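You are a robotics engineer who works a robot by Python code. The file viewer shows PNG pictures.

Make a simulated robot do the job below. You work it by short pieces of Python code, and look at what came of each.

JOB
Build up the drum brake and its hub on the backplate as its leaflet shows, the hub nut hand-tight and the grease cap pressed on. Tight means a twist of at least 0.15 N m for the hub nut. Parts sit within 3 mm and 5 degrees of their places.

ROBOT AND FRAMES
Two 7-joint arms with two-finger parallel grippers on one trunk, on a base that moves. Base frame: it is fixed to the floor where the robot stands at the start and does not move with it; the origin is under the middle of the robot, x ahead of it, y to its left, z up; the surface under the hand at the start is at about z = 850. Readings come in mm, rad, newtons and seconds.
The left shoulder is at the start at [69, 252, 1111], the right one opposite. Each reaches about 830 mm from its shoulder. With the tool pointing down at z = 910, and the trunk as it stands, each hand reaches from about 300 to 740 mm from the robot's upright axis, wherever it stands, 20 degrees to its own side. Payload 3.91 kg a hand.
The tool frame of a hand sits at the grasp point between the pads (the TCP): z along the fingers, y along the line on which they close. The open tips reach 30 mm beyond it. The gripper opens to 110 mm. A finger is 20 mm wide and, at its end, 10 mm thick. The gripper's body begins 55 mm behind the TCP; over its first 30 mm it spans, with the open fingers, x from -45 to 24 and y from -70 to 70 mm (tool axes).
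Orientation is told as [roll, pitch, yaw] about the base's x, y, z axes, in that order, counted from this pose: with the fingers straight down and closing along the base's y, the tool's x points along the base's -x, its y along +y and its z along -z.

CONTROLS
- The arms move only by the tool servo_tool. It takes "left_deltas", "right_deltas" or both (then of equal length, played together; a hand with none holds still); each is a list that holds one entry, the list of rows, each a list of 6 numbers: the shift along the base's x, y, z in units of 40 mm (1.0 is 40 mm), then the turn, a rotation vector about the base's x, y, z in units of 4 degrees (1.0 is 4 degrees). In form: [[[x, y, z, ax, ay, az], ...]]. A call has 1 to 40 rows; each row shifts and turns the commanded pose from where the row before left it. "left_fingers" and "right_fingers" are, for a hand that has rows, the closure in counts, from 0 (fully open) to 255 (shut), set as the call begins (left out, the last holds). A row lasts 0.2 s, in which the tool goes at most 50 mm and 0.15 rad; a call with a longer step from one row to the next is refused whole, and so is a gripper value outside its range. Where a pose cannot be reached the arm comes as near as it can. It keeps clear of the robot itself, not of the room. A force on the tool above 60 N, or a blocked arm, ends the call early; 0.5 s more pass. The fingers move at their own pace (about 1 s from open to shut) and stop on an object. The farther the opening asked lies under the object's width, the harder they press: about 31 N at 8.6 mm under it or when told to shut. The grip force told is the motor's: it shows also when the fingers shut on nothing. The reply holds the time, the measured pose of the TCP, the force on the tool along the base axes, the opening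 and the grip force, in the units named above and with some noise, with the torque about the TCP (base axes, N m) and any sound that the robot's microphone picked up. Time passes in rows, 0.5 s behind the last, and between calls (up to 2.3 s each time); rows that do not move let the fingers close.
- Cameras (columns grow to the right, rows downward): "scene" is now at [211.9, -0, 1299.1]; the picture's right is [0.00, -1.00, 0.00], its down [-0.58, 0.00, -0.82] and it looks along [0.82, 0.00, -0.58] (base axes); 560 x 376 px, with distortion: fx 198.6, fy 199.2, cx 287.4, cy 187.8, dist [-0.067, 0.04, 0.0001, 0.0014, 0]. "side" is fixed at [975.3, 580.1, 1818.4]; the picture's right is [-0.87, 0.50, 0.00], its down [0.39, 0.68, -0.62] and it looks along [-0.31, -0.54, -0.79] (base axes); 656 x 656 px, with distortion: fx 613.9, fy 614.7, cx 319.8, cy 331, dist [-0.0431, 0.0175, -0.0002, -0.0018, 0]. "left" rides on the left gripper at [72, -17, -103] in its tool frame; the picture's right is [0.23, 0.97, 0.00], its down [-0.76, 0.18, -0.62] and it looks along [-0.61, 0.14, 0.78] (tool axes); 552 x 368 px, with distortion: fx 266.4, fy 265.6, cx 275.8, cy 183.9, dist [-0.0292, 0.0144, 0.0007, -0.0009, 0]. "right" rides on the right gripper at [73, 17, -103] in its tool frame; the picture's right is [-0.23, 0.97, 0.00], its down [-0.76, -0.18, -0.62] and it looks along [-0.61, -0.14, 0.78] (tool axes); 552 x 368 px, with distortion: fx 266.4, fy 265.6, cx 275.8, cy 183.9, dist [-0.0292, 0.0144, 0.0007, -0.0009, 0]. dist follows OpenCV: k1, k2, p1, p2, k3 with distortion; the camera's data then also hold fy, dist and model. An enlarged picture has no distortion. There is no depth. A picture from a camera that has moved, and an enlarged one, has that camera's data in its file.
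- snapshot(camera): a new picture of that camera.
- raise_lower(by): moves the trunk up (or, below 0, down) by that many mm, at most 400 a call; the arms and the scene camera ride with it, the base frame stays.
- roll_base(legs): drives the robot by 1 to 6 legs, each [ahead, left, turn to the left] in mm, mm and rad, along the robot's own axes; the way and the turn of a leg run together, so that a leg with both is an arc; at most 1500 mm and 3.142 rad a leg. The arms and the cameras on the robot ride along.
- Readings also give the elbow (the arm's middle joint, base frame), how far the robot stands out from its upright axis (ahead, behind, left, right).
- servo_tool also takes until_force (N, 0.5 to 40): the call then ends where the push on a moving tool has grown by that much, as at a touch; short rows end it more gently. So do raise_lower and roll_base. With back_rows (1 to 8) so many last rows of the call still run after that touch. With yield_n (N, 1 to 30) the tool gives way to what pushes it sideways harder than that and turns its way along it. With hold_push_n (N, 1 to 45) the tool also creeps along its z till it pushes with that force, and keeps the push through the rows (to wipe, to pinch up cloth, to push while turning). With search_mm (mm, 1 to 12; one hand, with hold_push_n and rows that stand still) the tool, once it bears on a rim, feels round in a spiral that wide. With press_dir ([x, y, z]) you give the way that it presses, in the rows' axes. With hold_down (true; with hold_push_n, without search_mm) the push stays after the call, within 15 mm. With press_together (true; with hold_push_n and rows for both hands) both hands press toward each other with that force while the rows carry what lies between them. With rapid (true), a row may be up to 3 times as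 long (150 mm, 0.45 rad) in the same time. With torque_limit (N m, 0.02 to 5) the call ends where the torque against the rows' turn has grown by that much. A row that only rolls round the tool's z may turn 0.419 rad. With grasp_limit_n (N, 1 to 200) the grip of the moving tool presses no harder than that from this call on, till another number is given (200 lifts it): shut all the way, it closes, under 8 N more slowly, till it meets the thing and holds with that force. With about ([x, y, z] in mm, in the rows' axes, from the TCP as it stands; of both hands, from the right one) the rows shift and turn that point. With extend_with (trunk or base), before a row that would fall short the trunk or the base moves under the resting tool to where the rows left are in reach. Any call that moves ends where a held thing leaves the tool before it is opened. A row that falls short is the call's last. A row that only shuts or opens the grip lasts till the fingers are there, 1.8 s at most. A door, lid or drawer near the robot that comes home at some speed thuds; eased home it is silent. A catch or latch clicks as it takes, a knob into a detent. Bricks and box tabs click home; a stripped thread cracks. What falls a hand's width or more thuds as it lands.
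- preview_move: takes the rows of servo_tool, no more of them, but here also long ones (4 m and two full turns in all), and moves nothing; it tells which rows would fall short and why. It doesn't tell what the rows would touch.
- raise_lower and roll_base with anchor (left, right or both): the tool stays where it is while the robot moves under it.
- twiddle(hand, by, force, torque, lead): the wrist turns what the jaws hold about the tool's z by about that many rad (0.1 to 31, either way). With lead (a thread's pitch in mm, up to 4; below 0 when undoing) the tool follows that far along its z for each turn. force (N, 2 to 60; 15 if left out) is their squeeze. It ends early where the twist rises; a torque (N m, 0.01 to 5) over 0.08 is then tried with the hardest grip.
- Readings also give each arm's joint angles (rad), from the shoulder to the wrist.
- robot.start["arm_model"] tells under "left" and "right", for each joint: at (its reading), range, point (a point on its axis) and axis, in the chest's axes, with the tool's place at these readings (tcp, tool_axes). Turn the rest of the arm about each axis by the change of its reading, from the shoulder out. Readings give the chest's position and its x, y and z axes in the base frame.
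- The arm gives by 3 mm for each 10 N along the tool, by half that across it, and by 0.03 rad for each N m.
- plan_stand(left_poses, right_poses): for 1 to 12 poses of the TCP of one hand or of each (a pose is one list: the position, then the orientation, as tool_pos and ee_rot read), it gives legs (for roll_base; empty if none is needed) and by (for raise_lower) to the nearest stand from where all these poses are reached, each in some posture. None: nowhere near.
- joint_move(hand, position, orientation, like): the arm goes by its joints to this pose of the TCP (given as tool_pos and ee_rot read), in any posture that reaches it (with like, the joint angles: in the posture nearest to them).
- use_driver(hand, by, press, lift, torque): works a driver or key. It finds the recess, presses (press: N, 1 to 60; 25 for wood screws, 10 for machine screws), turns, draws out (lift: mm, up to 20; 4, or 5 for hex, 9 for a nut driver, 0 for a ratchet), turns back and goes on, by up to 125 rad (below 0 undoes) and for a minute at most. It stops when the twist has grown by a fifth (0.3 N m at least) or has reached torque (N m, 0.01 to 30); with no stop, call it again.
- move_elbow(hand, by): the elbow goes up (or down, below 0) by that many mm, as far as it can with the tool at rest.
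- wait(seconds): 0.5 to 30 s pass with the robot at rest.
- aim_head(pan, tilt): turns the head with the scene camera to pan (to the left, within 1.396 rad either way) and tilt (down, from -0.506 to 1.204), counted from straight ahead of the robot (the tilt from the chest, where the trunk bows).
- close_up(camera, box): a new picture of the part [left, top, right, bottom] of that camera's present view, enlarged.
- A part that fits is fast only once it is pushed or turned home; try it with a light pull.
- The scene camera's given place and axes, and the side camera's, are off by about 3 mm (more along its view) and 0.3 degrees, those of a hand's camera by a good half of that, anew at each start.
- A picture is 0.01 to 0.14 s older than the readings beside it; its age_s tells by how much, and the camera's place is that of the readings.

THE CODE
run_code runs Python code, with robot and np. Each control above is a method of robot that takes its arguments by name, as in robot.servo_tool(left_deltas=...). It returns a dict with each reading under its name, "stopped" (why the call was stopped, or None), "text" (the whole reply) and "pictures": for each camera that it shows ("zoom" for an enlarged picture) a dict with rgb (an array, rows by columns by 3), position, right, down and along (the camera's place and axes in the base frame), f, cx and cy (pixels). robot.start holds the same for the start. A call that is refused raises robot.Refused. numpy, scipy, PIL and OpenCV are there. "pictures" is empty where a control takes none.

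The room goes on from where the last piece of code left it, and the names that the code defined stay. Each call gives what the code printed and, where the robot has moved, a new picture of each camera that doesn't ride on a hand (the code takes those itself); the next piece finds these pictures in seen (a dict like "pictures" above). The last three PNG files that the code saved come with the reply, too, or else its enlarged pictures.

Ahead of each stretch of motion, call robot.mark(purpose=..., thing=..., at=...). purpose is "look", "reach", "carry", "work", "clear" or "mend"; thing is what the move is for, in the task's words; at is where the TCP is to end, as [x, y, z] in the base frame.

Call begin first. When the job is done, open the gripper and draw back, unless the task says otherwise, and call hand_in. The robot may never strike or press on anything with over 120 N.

Request:
begin()

```text
The code runs in /workdir/runs/start0.
clock: 0.0
left_tool_pos: [350.9, 101.9, 1201.7]
left_ee_rot: [-0.002, -0.001, 0.001]
left_contact_force: [0.0, 0.1, 1.2]
left_wrist_torque: [-0.03, 0.03, -0.01]
left_finger_gap: 110.2
left_gripper_force: 0.1
left_joint angles: [2.48, 0.456, -1.11, 1.885, -0.97, 2.011, -1.484]
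left_elbow: [347.3, 371.9, 1246.2]
right_tool_pos: [390.6, -183.0, 1170.4]
right_ee_rot: [0.0, -0.001, 0.0]
right_contact_force: [-0.8, -1.3, 0.0]
right_wrist_torque: [-0.02, 0.02, -0.01]
right_finger_gap: 110.0
right_gripper_force: 0.1
right_joint angles: [2.438, 0.703, -1.196, 1.929, -1.054, 2.011, -1.744]
right_elbow: [319.8, -443.3, 1217.2]
trunk travel left (down, up): [-375.0, 139.0]
robot x, y, heading: [-0.9, 2.5, -0.007]
stands out: [438.0, 300.0, 445.0, 519.0]
chest position: [51.9, 0.6, 1120.4]
chest axes: [[0.8749, 0.0, -0.4843], [0.0, 1.0, 0.0], [0.4843, 0.0, 0.8749]]
head pan, tilt: [0.0, 0.614]
at 0 s; pictures: scene, side
```

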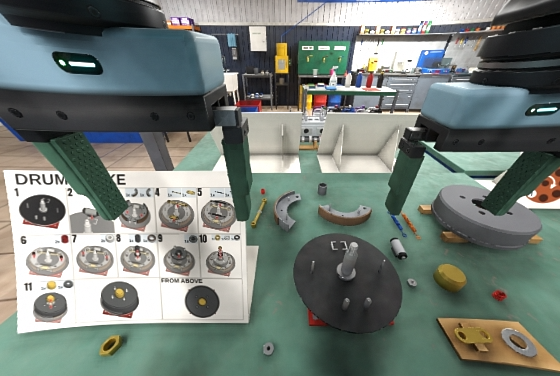

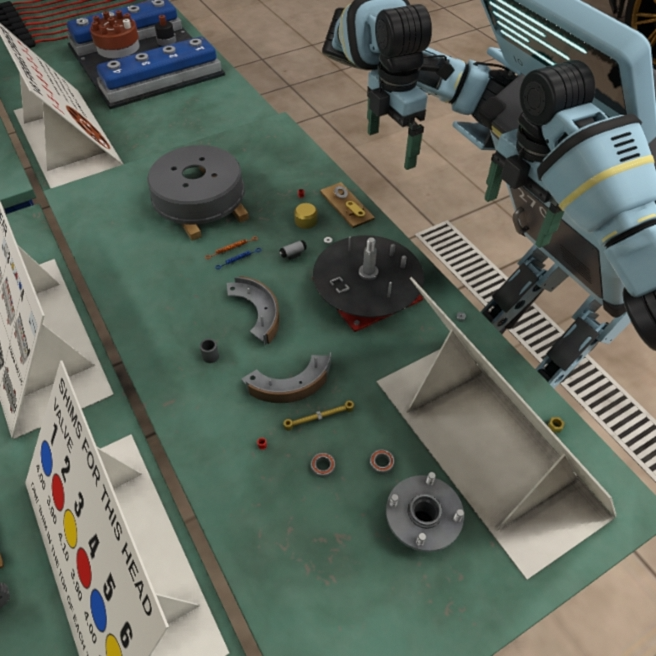

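```python
from PIL import Image
import cv2, json
def save(p,name,scale=1):
    im=Image.fromarray(np.asarray(p['rgb']).astype(np.uint8))
    if scale!=1: im=im.resize((int(im.width*scale),int(im.height*scale)),Image.LANCZOS)
    im.save(name)
print(robot.start.keys())
print(robot.start['arm_model'])
r=robot.close_up(camera='scene',box=[0,165,130,255]); print(r['text']); save(r['pictures']['zoom'],'a.png'); print(r['pictures']['zoom']['rgb'].shape)
r=robot.close_up(camera='scene',box=[125,165,255,255]); save(r['pictures']['zoom'],'b.png')
r=robot.close_up(camera='scene',box=[0,220,260,340]); save(r['pictures']['zoom'],'c.png')
```

```text
dict_keys(['stopped', 'text', 'clock', 'left_tool_pos', 'left_ee_rot', 'left_contact_force', 'left_wrist_torque', 'left_finger_gap', 'left_gripper_force', 'left_joint angles', 'left_elbow', 'right_tool_pos', 'right_ee_rot', 'right_contact_force', 'right_wrist_torque', 'right_finger_gap', 'right_gripper_force', 'right_joint angles', 'right_elbow', 'trunk travel left (down, up)', 'robot x, y, heading', 'stands out', 'chest position', 'chest axes', 'head pan, tilt', 'pictures', 'arm_model'])
{'left': {'at': [2.48046, 0.45483, -1.11003, 1.88443, -0.97128, 2.00992, -1.48405], 'range': [[-1.15192, 2.96706], [-0.40143, 2.56563], [-2.56563, 2.56563], [0.03491, 2.51327], [-2.86234, 2.86234], [-2.00713, 2.00713], [-3.00197, 3.00197]], 'point': [[20.0, 182.0, 0.0], [20.0, 252.0, 0.0], [75.1, 295.9, 70.8], [200.3, 374.0, 253.5], [188.1, 290.6, 312.2], [130.8, 102.4, 382.4], [157.4, 102.2, 334.3]], 'axis': [[0.0, -1.0, 0.0], [-0.7893, 0.0, 0.6141], [-0.5516, -0.4392, -0.709], [0.8269, -0.3994, -0.3959], [0.2741, 0.9009, -0.3364], [0.872, -0.0853, 0.482], [-0.4836, 0.002, 0.8753]], 'slides': [False, False, False, False, False, False, False], 'tcp': [222.7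, 102.0, 216.1], 'tool_axes': [[-0.8753, -0.0012, -0.4836], [-0.0001, 1.0, -0.0024], [0.4836, -0.002, -0.8753]]}, 'right': {'at': [2.43805, 0.70267, -1.19573, 1.92946, -1.05348, 2.00992, -1.74289], 'range': [[-1.15192, 2.96706], [-0.40143, 2.56563], [-2.56563, 2.56563], [0.03491, 2.51327], [-2.86234, 2.86234], [-2.00713, 2.00713], [-3.00197, 3.00197]], 'point': [[20.0, -182.0, 0.0], [20.0, -252.0, 0.0], [69.3, -316.5, 58.1], [187.6, -445.8, 214.5], [195.7, -368.8, 282.1], [180.9, -182.5, 375.5], [207.6, -182.5, 327.4]], 'axis': [[0.0, -1.0, 0.0], [0.7625, 0.0, -0.647], [0.4938, -0.6462, 0.5819], [-0.8627, -0.2796, 0.4215], [-0.0706, 0.8917, 0.447], [-0.8619, 0.171, -0.4774], [0.4845, 0.0001, -0.8748]], 'slides': [False, False, False, False, False, False, False], 'tcp': [273.0, -182.5, 209.3], 'tool_axes': [[-0.8748, -0.0002, -0.4845], [-0.0002, 1.0, 0.0], [0.4845, 0.0001, -0.8748]]}}
4.06 times; it has an f, cx and cy of its own
(375, 560, 3)
at 0 s; pictures: a.png, b.png, c.png
```

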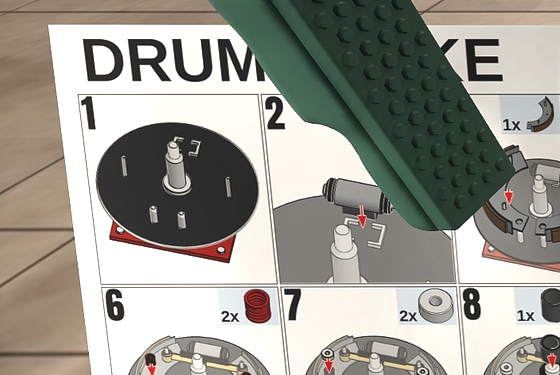

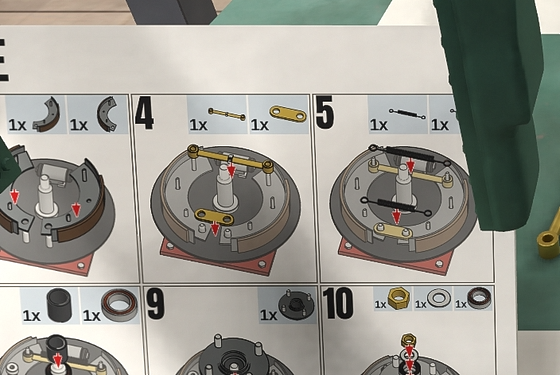

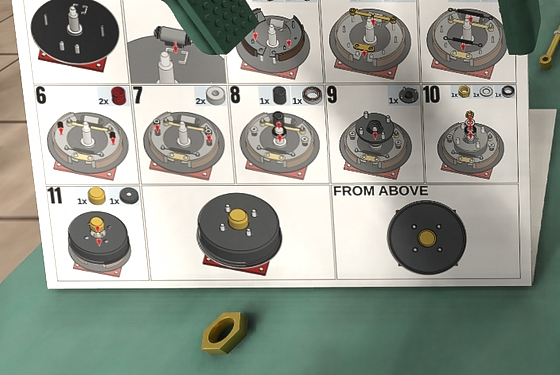

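```python
def cu(cam,box,name=None,scale=1):
    r=robot.close_up(camera=cam,box=[int(b) for b in box]); p=r['pictures']['zoom']
    if name: save(p,name,scale)
    return p
cu('scene',[60,185,153,247],'a.png',2)
cu('scene',[150,180,243,242],'b.png',2)
cu('scene',[10,225,113,290],'c.png',2)
```

```text
at 0 s; pictures: a.png, b.png, c.png
```

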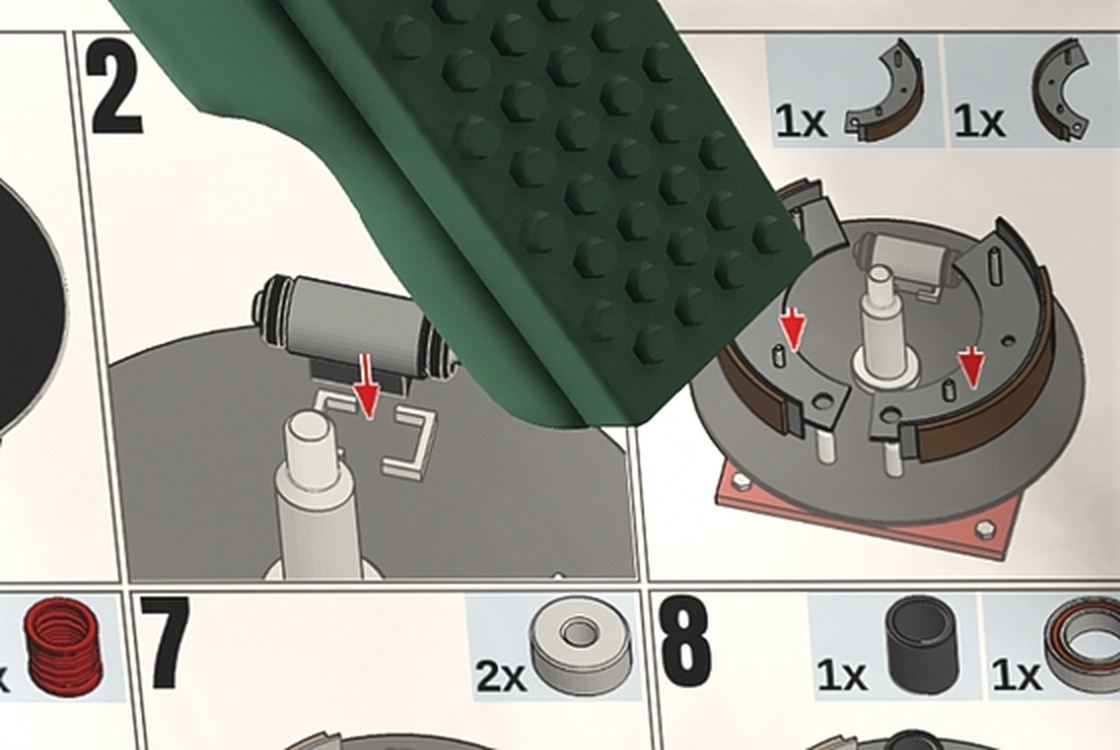

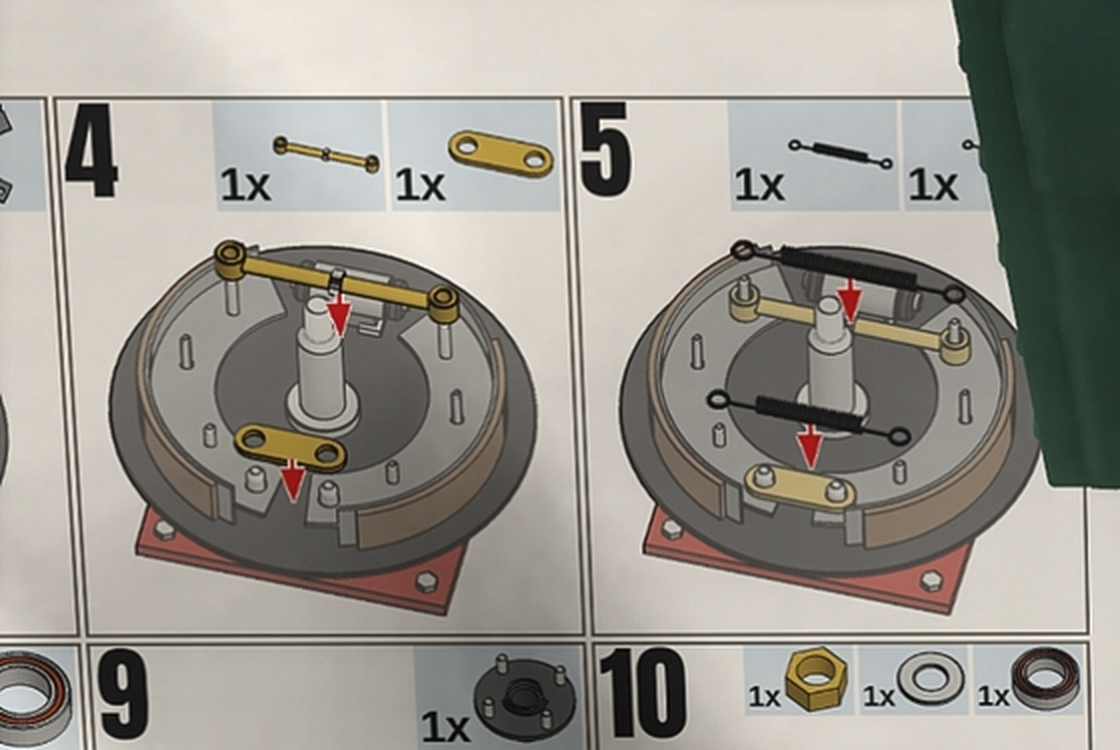

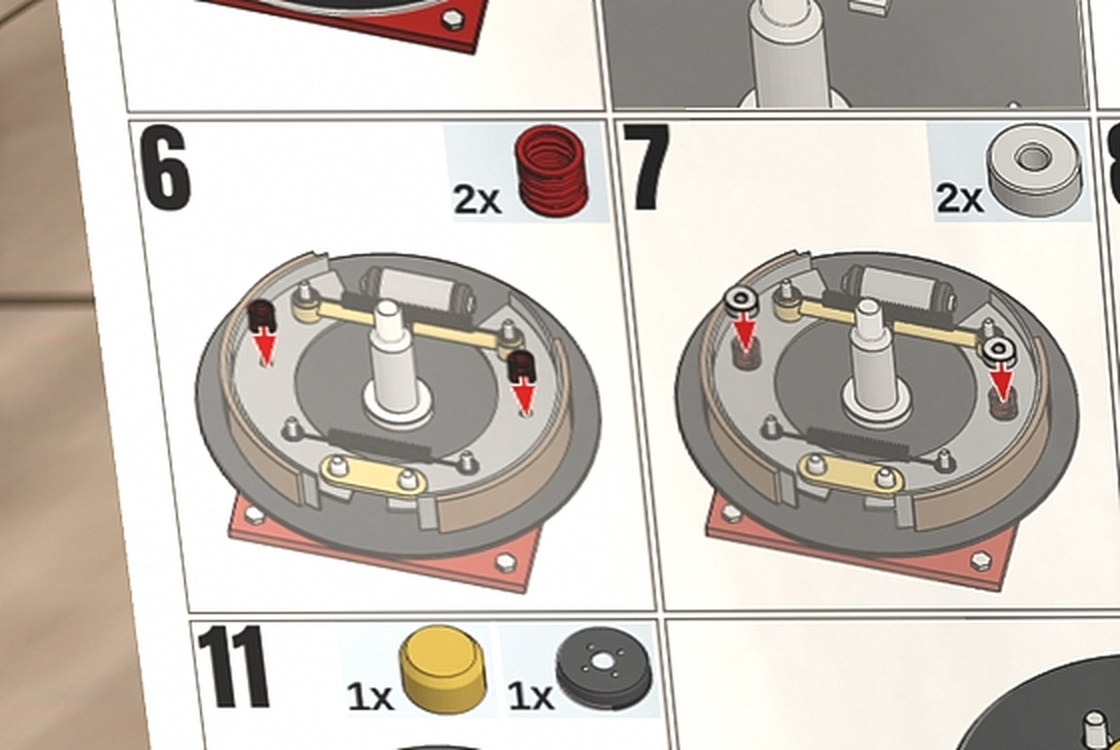

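```python
cu('scene',[105,225,198,287],'a.png',2)
cu('scene',[160,225,253,287],'b.png',2)
cu('scene',[15,272,150,330],'c.png',2)
```

```text
at 0 s; pictures: a.png, b.png, c.png
```

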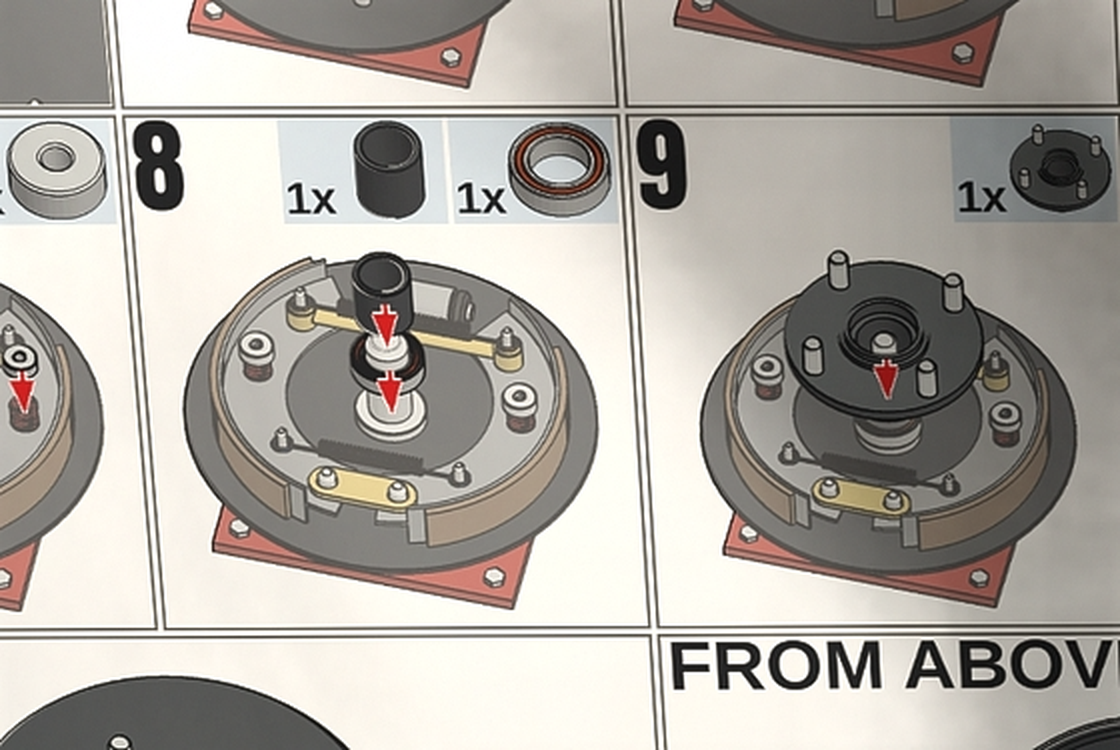

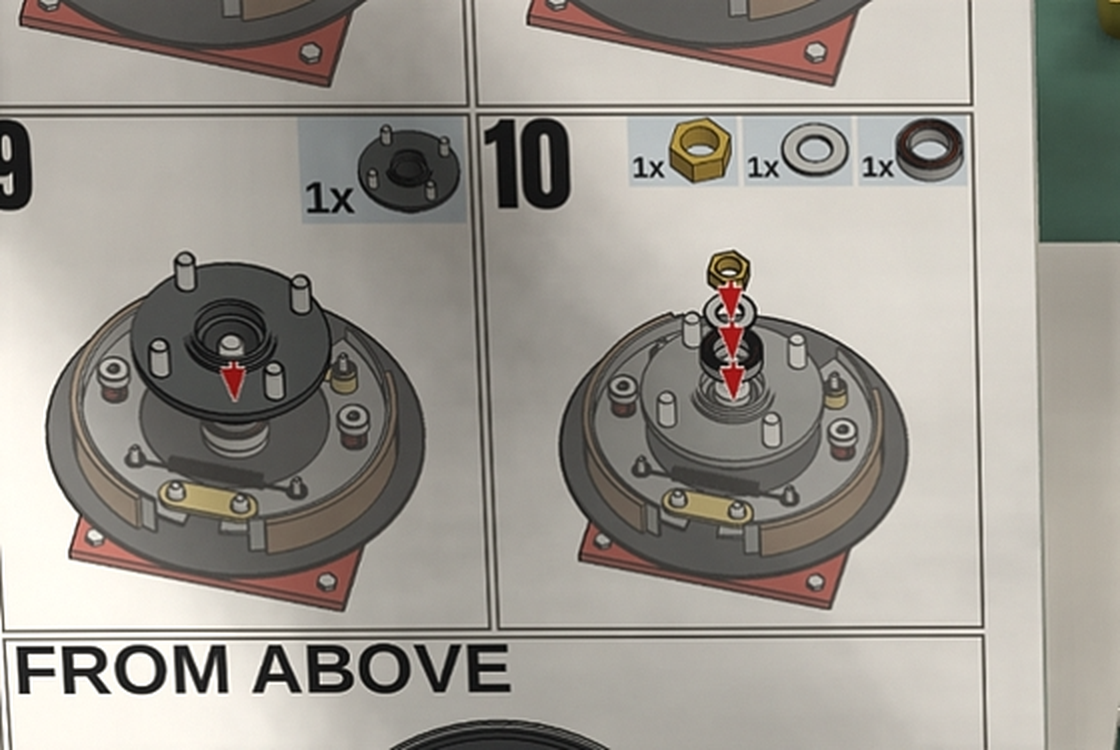

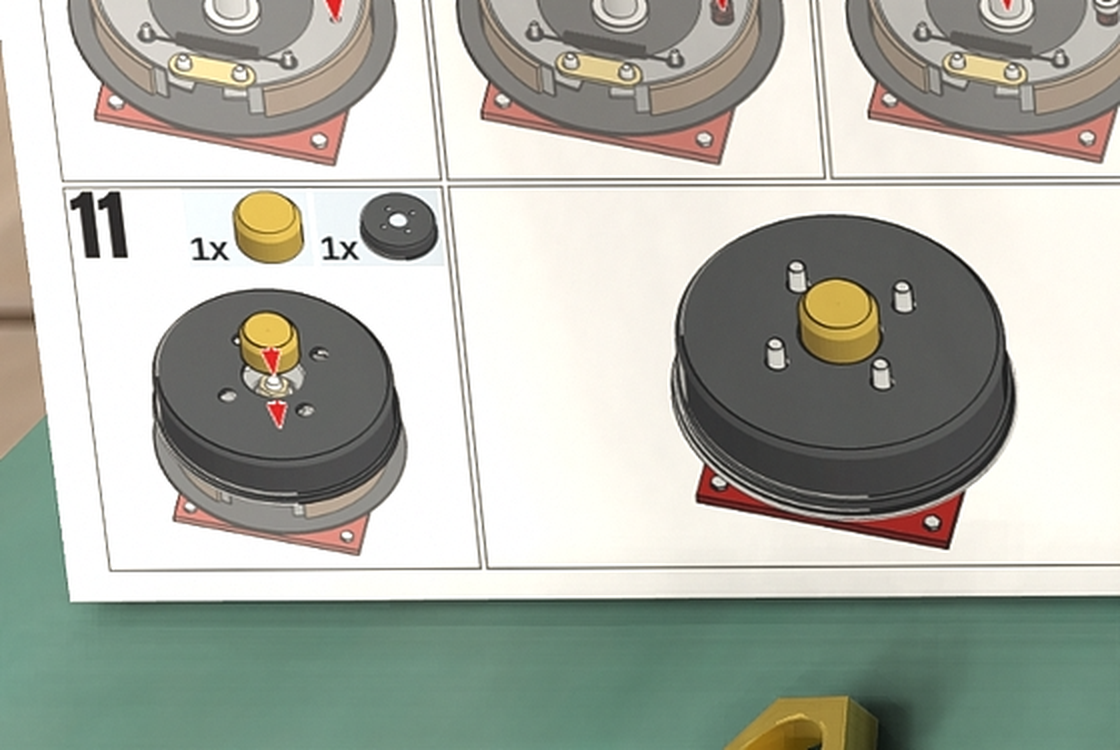

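```python
cu('scene',[280,225,420,340],'a.png',2)
cu('scene',[245,175,385,245],'b.png',2)
cu('scene',[380,195,520,300],'c.png',2)
```

```text
at 0 s; pictures: a.png, b.png, c.png
```

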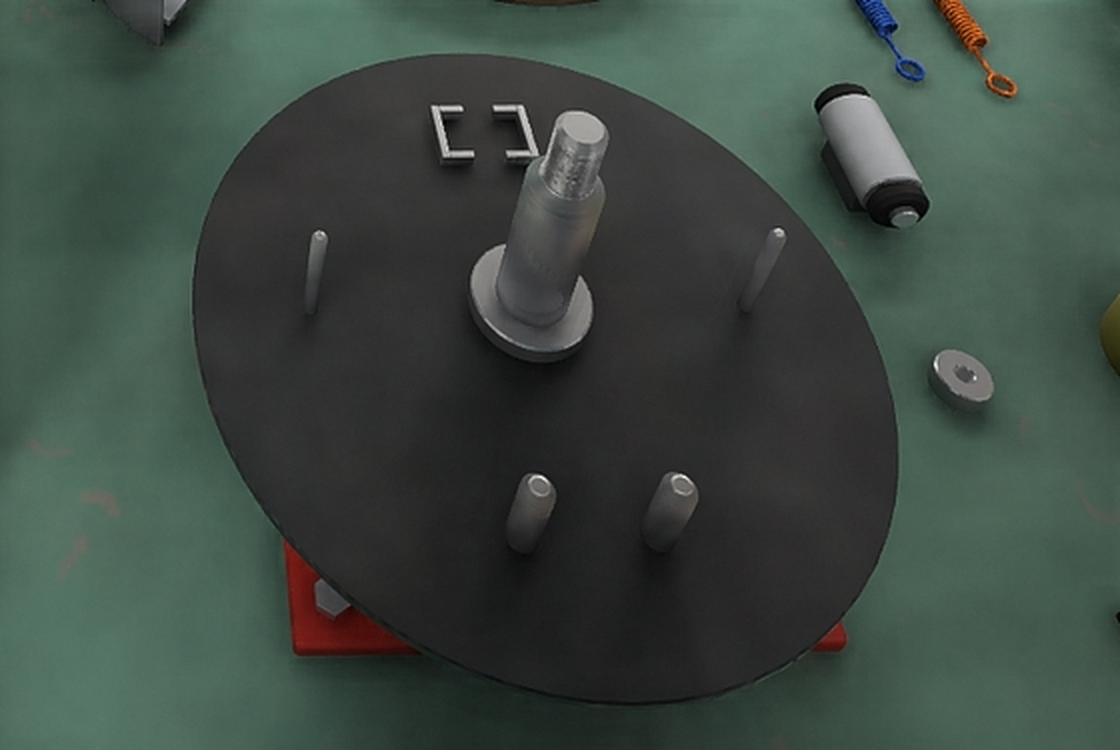

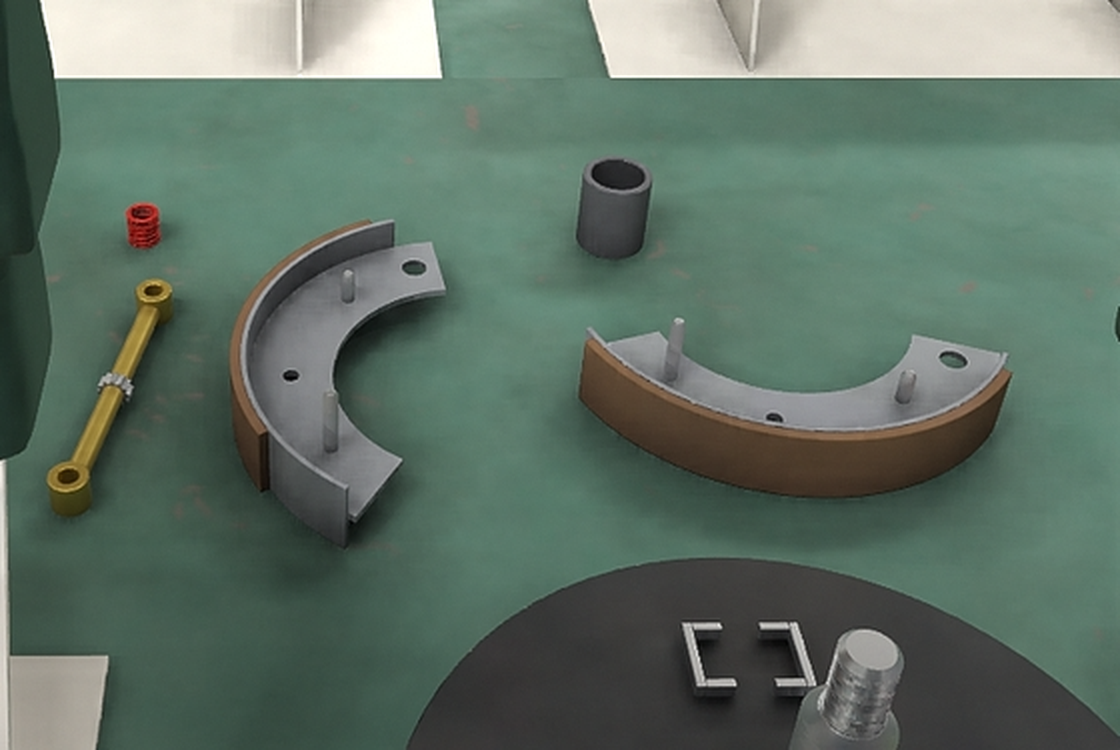

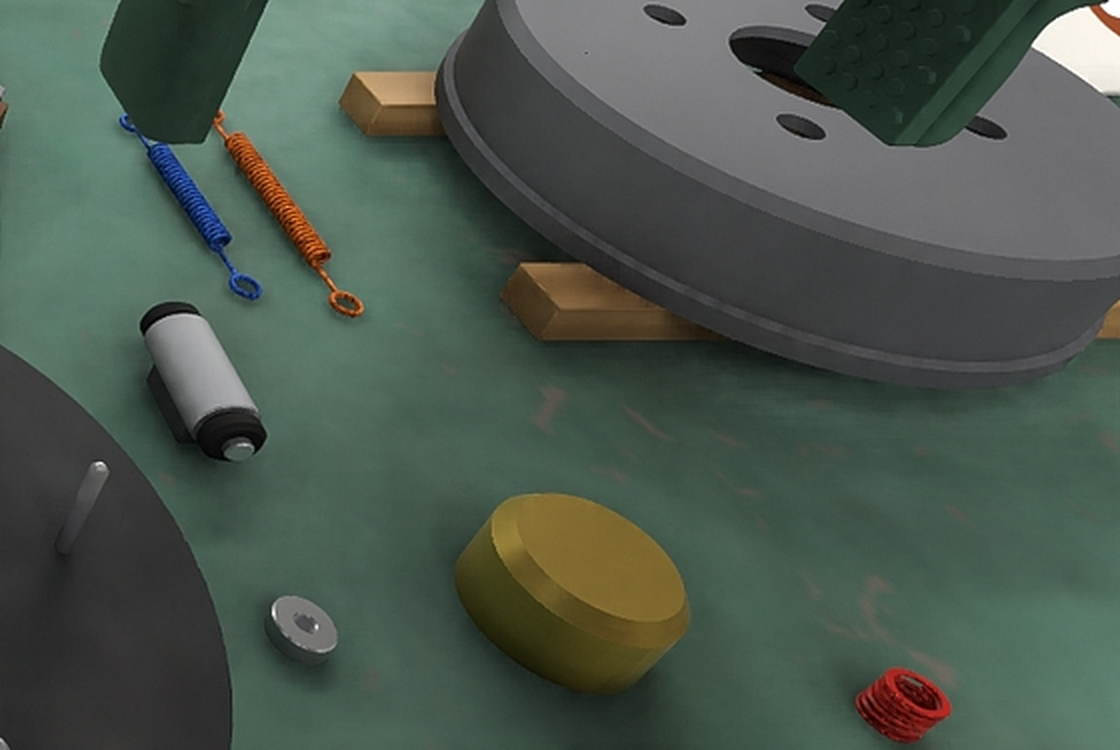

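```python
cu('side',[300,215,440,345],'a.png',1.6)
cu('side',[190,260,350,420],'b.png',1.6)
cu('side',[190,160,390,290],'c.png',1.6)
```

```text
at 0 s; pictures: a.png, b.png, c.png
```

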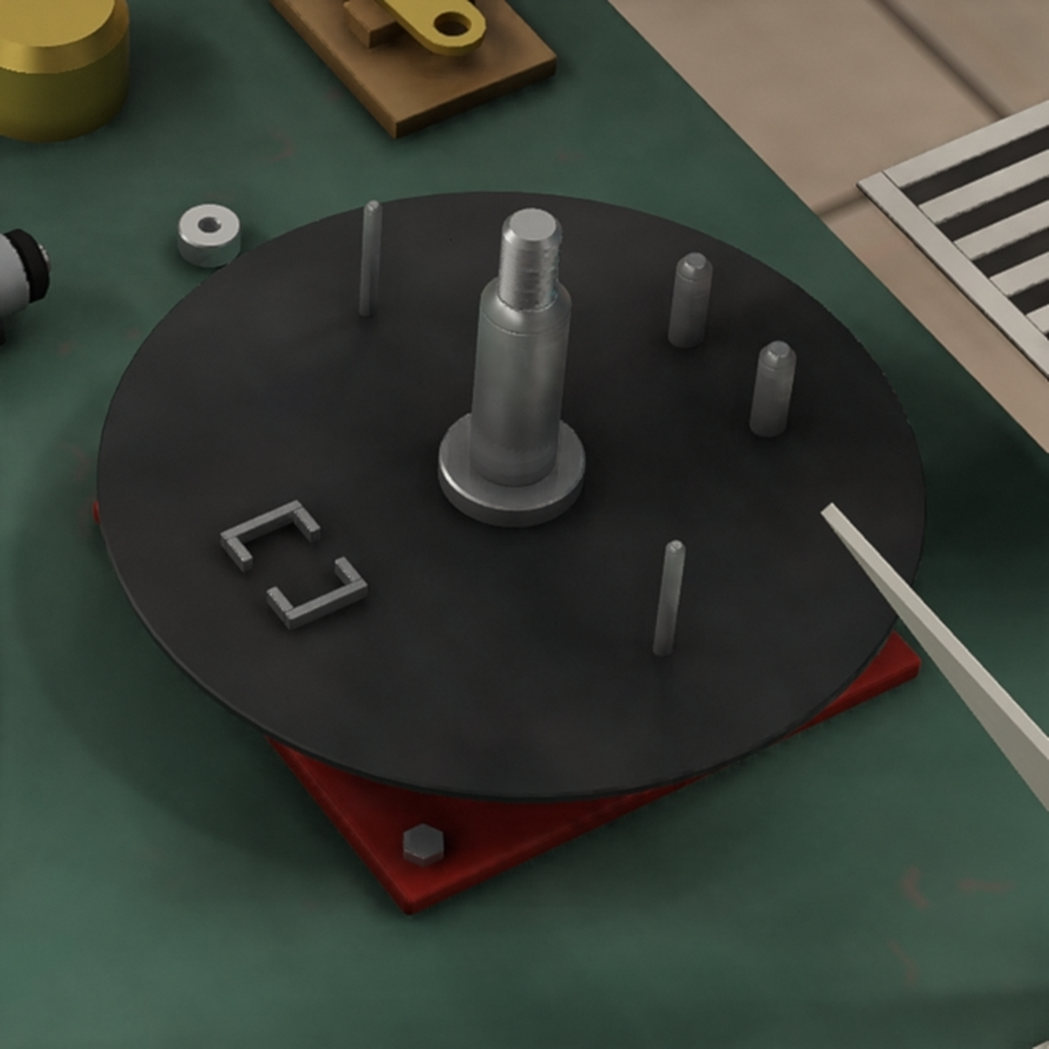

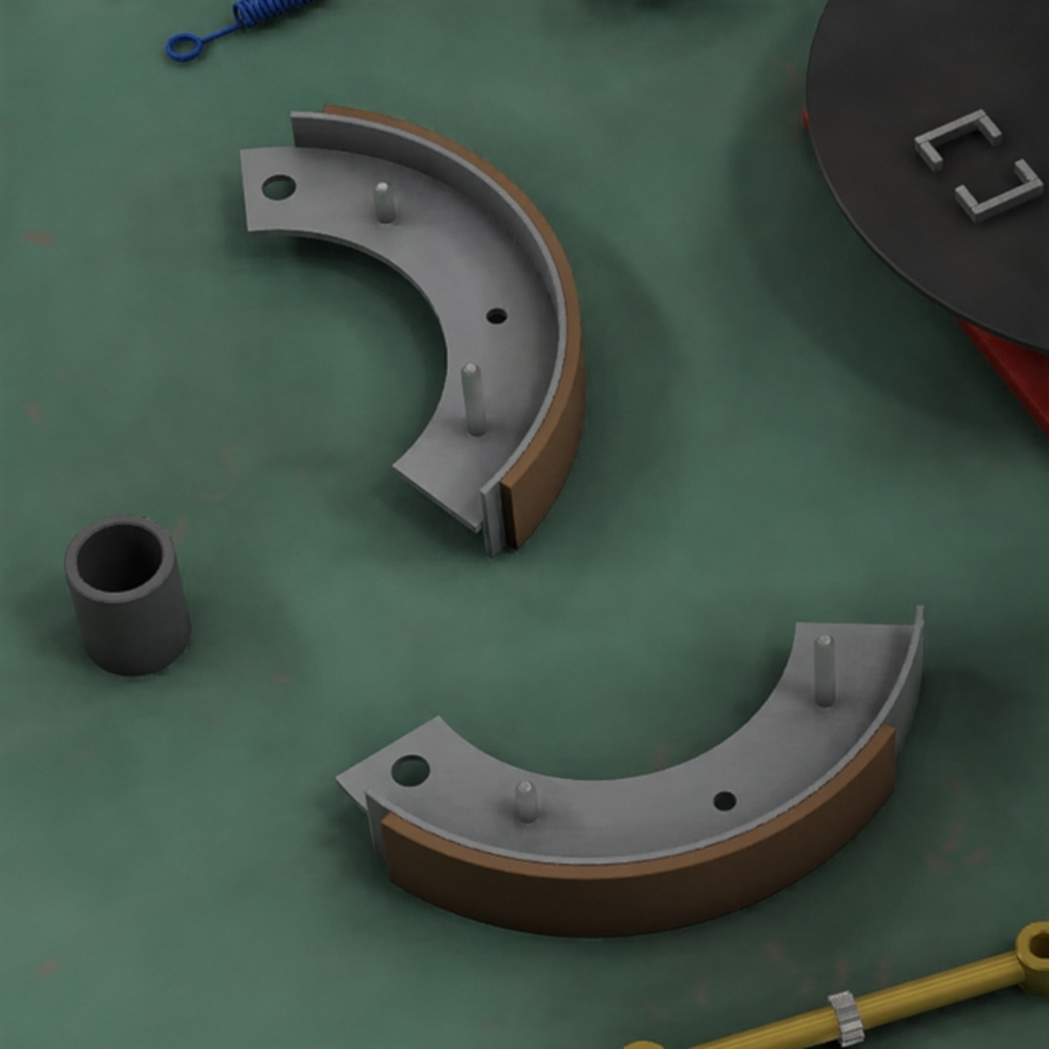

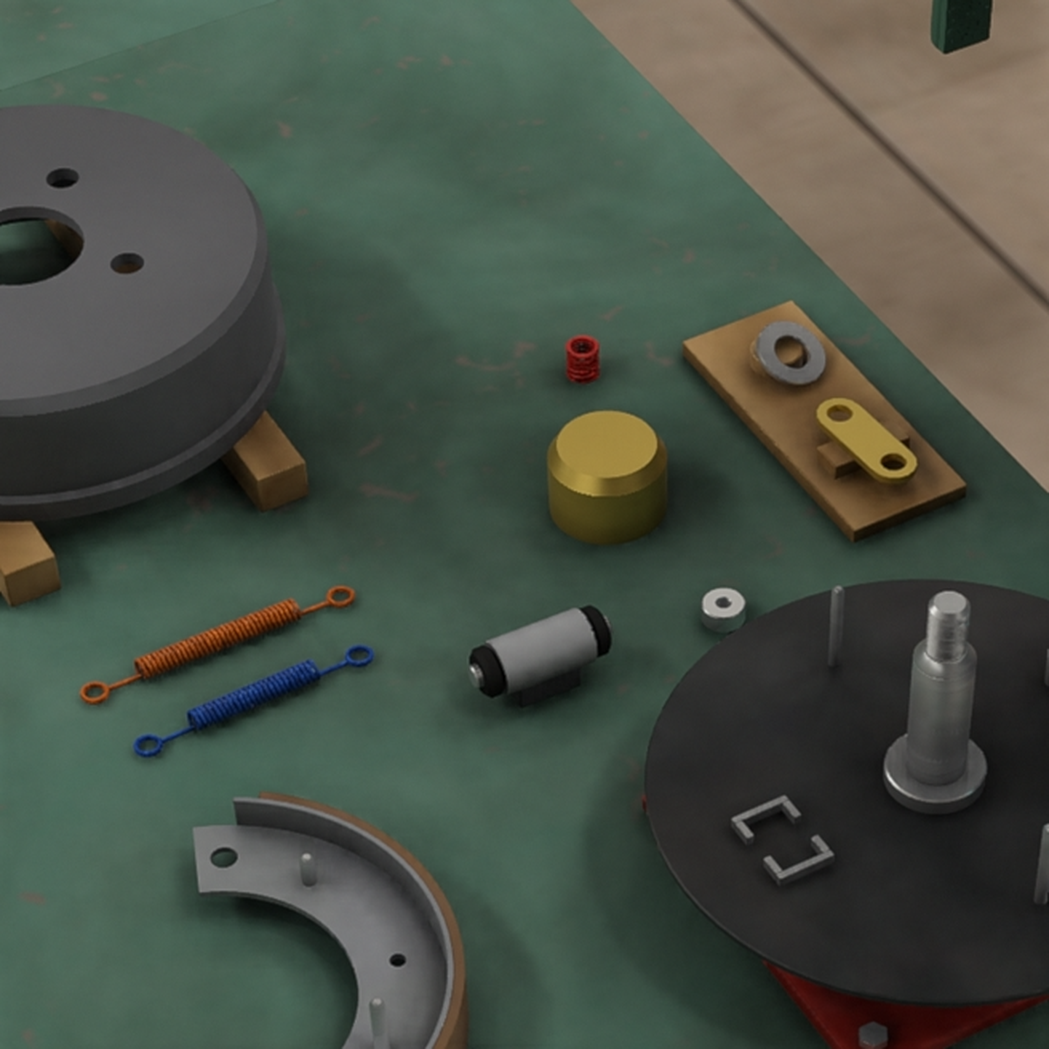

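```python
cu('side',[360,430,490,560],'a.png',1.6)
cu('side',[245,385,365,490],'b.png',1.6)
cu('scene',[425,300,560,376],'c.png',2)
```

```text
at 0 s; pictures: a.png, b.png, c.png
```

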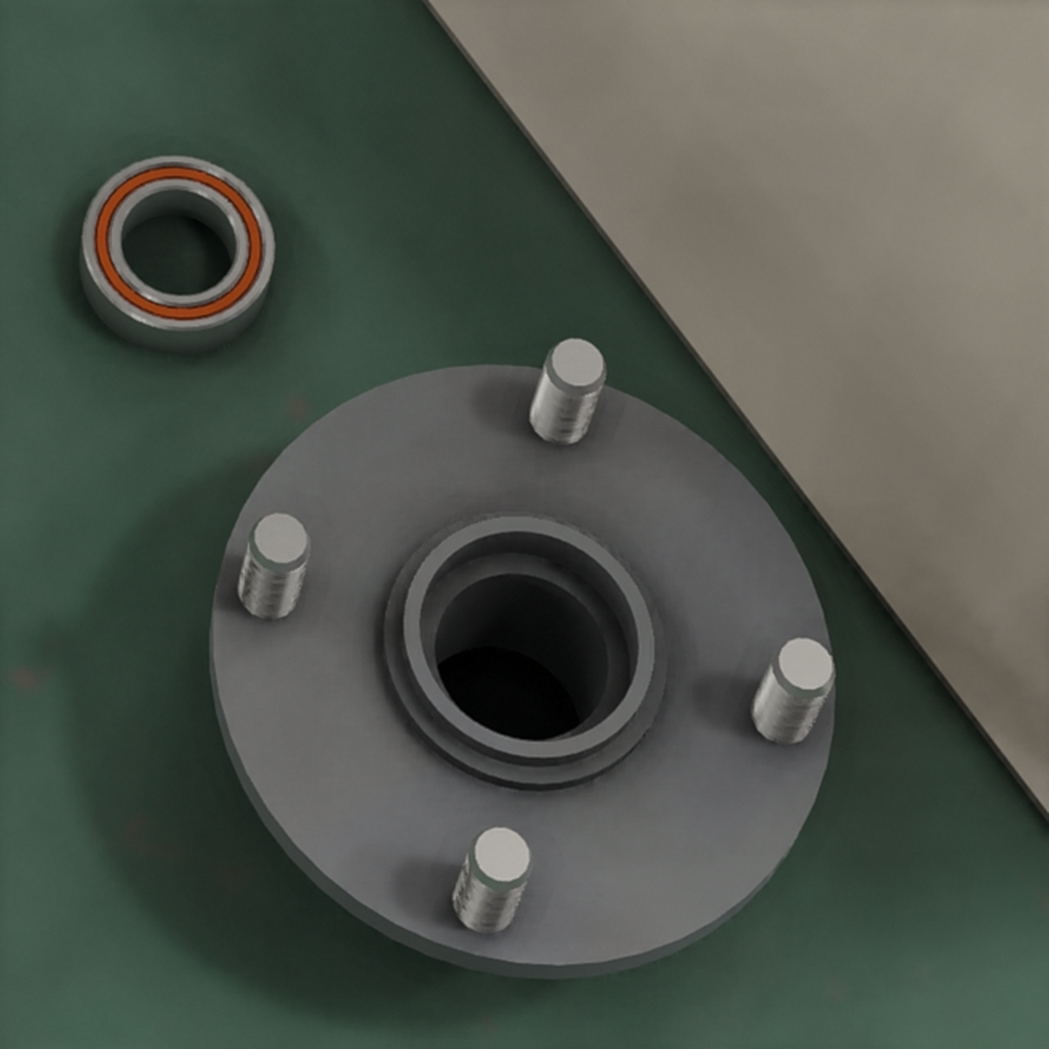

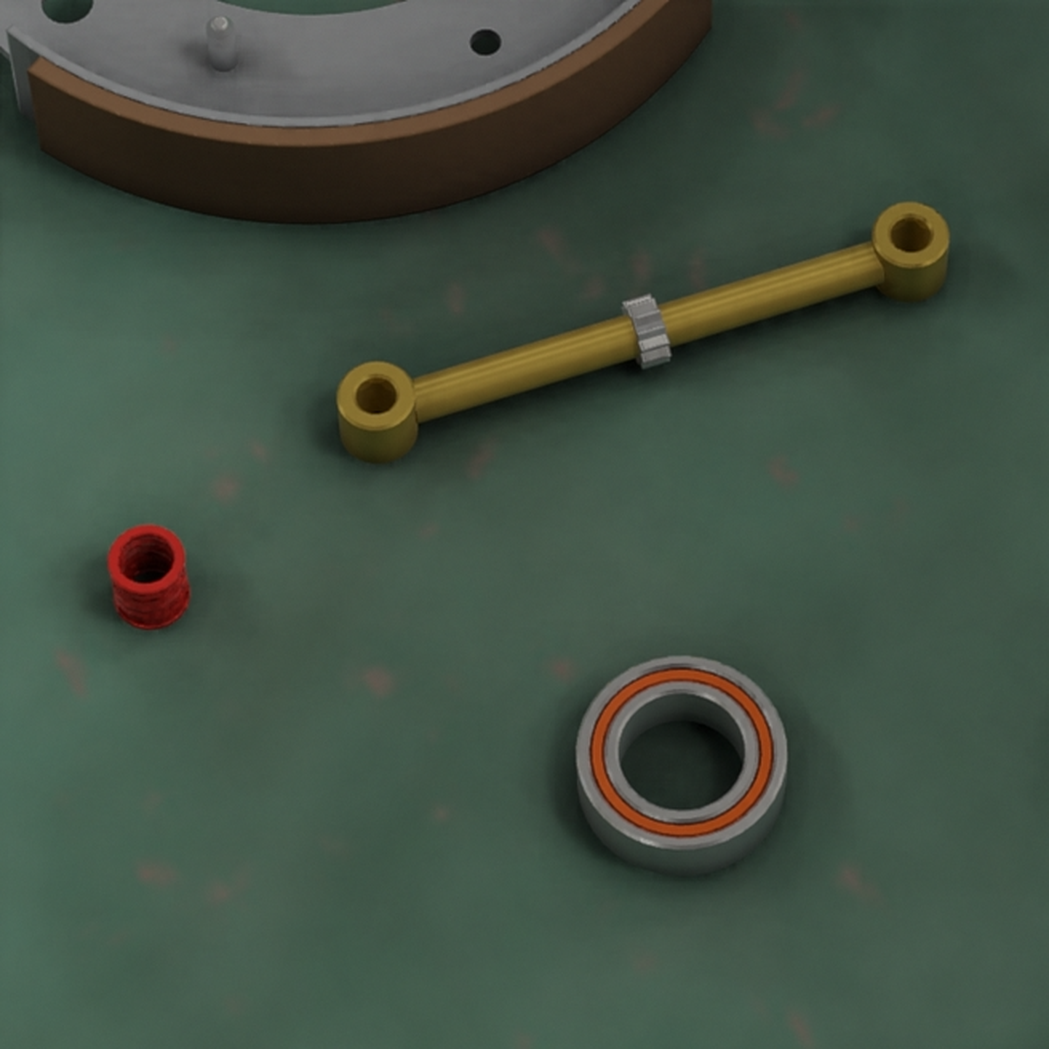

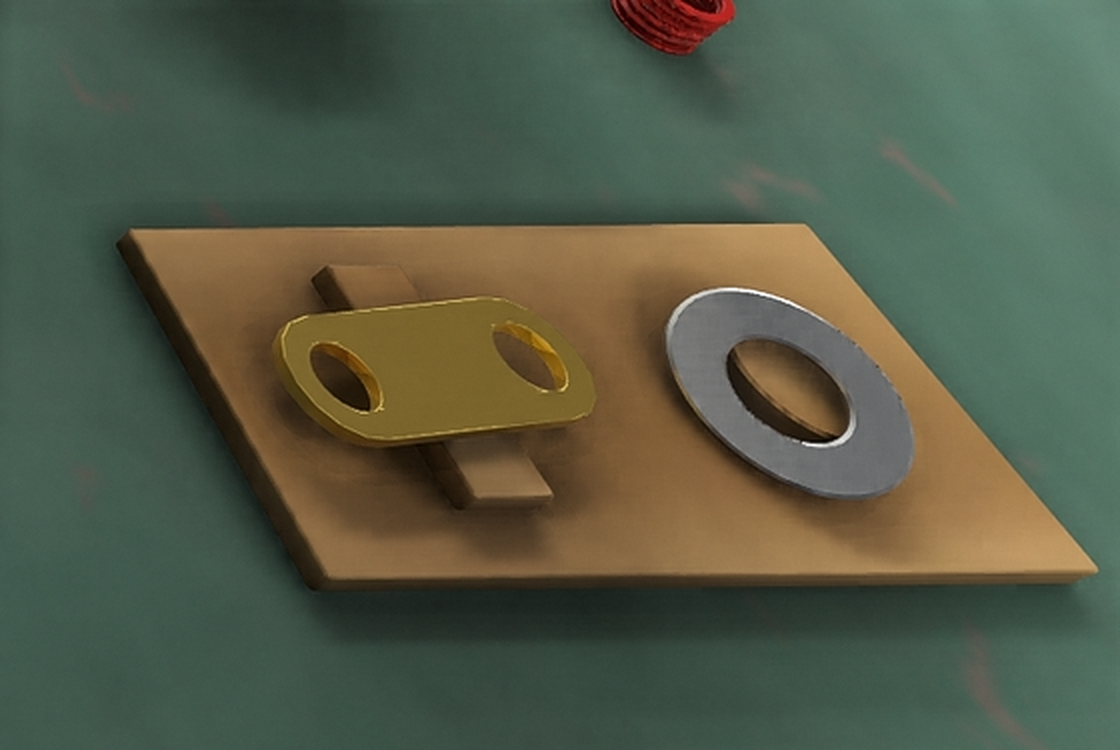

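```python
rl=robot.snapshot(camera='left'); rr=robot.snapshot(camera='right')
print(rl['text']); print(rl.keys())
pl=rl['pictures']['left']; pr=rr['pictures']['right']
print({k:v for k,v in pl.items() if k!='rgb'})
save(pl,'a.png',2); save(pr,'b.png',2)
z=cu('scene',[280,225,420,340]); print({k:v for k,v in z.items() if k!='rgb'})
z=cu('side',[300,215,440,345]); print({k:v for k,v in z.items() if k!='rgb'})
print({k:v for k,v in robot.start['pictures']['scene'].items() if k!='rgb'})
```

```text
taken
dict_keys(['stopped', 'text', 'taken', 'pictures'])
{'position': array([ 279.6,   85.5, 1303.4]), 'right': array([-0.2281,  0.9737, -0.0022]), 'down': array([0.7621, 0.18  , 0.622 ]), 'along': array([ 0.6059,  0.1403, -0.783 ]), 'f': 266.4, 'cx': 275.8, 'cy': 183.9, 'fy': 265.6, 'dist': array([-0.0292,  0.0144,  0.0007, -0.0009,  0.    ]), 'model': 'radial', 'age_s': 0.129}
{'position': array([ 211.9,   -0. , 1299.1]), 'right': array([ 0., -1.,  0.]), 'down': array([-0.577 ,  0.    , -0.8168]), 'along': array([ 0.8168,  0.    , -0.577 ]), 'f': 628.6, 'cx': 77.2, 'cy': -117.9, 'age_s': 0.11}
{'position': array([ 975.3,  580.1, 1818.4]), 'right': array([-0.8678,  0.4968,  0.    ]), 'down': array([ 0.3901,  0.6814, -0.6192]), 'along': array([-0.3077, -0.5374, -0.7852]), 'f': 2865.3, 'cx': 92.4, 'cy': 566.4, 'age_s': 0.13}
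{'position': array([ 211.9,   -0. , 1299.1]), 'right': array([ 0., -1.,  0.]), 'down': array([-0.577 ,  0.    , -0.8168]), 'along': array([ 0.8168,  0.    , -0.577 ]), 'f': 198.6, 'cx': 287.4, 'cy': 187.8, 'fy': 199.2, 'dist': array([-0.067 ,  0.04  ,  0.0001,  0.0014,  0.    ]), 'model': 'radial', 'age_s': 0.11}
at 0 s; pictures: a.png, b.png
```

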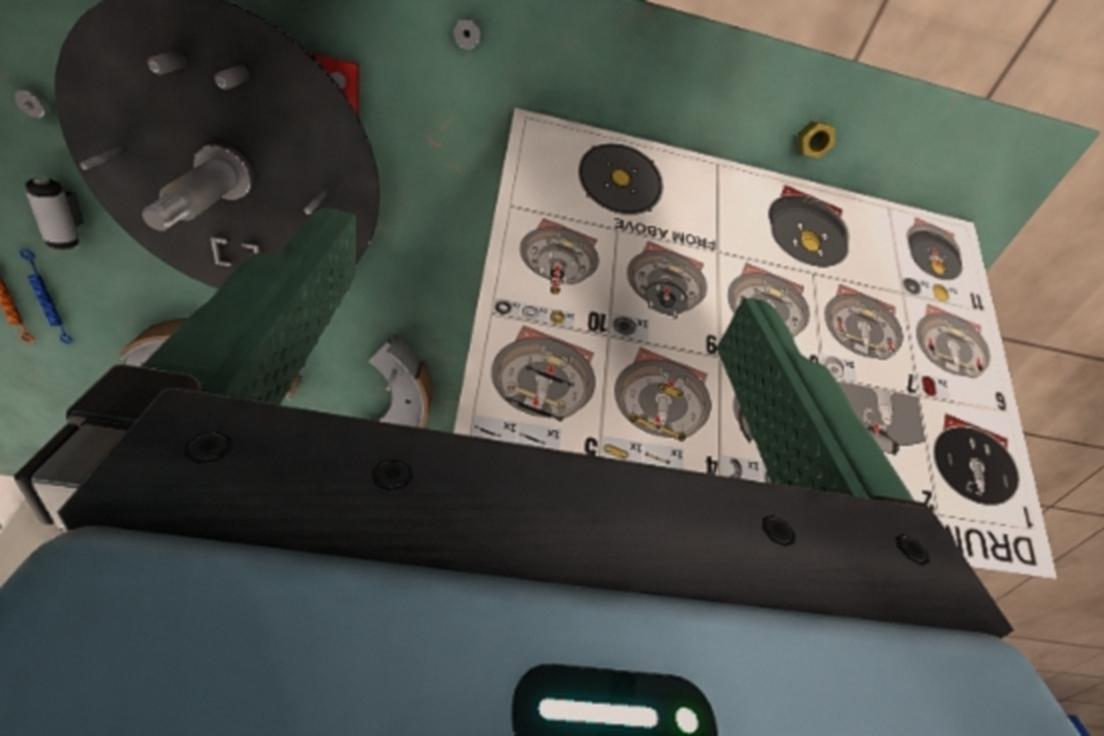

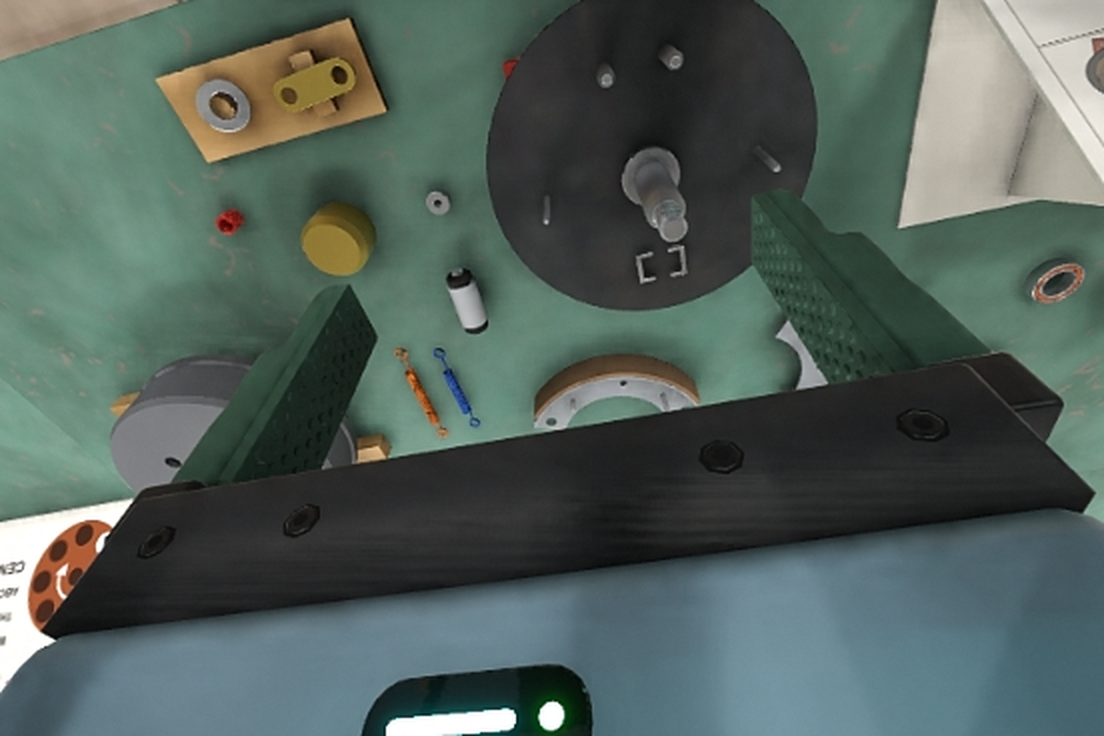

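```python
import scipy.optimize as so
from scipy.spatial.transform import Rotation as Rot
from scipy import ndimage as ndi
np.set_printoptions(precision=2,suppress=True,linewidth=160)
def axes(p):
    M=np.array([p['right'],p['down'],p['along']],float)
    U,_,Vt=np.linalg.svd(M); return U@Vt
def proj(p,X):
    X=np.asarray(X,float); c=(X-p['position'])@axes(p).T
    x=c[...,0]/c[...,2]; y=c[...,1]/c[...,2]
    if 'dist' in p:
        k1,k2,p1,p2,k3=p['dist']; r2=x*x+y*y; s=1+k1*r2+k2*r2*r2
        x,y=x*s+2*p1*x*y+p2*(r2+2*x*x), y*s+p1*(r2+2*y*y)+2*p2*x*y
    return np.stack([p['f']*x+p['cx'],p.get('fy',p['f'])*y+p['cy']],-1)
def ray(p,u,v):
    if 'dist' in p:
        K=np.array([[p['f'],0,p['cx']],[0,p['fy'],p['cy']],[0,0,1]])
        x,y=cv2.undistortPoints(np.array([[[u,v]]],float),K,np.array(p['dist'],float))[0,0]
    else: x,y=(u-p['cx'])/p['f'],(v-p['cy'])/p['f']
    d=np.array([x,y,1])@axes(p); return d/np.linalg.norm(d)
def onz(p,u,v,z,S=1):
    d=ray(p,(u+.5)/S-.5,(v+.5)/S-.5); o=np.array(p['position'],float); return o+d*(z-o[2])/d[2]
def tri(obs):
    A=np.zeros((3,3)); b=np.zeros(3); L=[]
    for p,u,v,S in obs:
        d=ray(p,(u+.5)/S-.5,(v+.5)/S-.5); M=np.eye(3)-np.outer(d,d); A+=M; b+=M@p['position']; L.append((M,p['position']))
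    X=np.linalg.solve(A,b); return X,np.array([np.linalg.norm(M@(X-o)) for M,o in L])
BASE={}
def look(cam,X,half,name=None,S=2,fresh=True):
    # enlarged picture round the point X, 'half' mm to each side
    if fresh or cam not in BASE: BASE[cam]=robot.snapshot(camera=cam)['pictures'][cam]
    b=BASE[cam]; H,W=b['rgb'].shape[:2]
    uv=proj(b,X); dep=(np.array(X)-b['position'])@b['along']; h=max(half*b['f']/dep,H/12); w=h*W/H
    u=np.clip(uv[0],w,W-w); v=np.clip(uv[1],h,H-h)
    return cu(cam,[round(max(u-w,0)),round(max(v-h,0)),round(min(u+w,W)),round(min(v+h,H))],name,S)
P={}
P['sc_bp']=cu('scene',[300,232,400,320],'a.png',2)
P['r_bp']=cu('right',[255,15,405,150],'b.png',2)
P['l_bp']=cu('left',[30,15,175,145],'c.png',2)
```

```text
at 0 s; pictures: a.png, b.png, c.png
```

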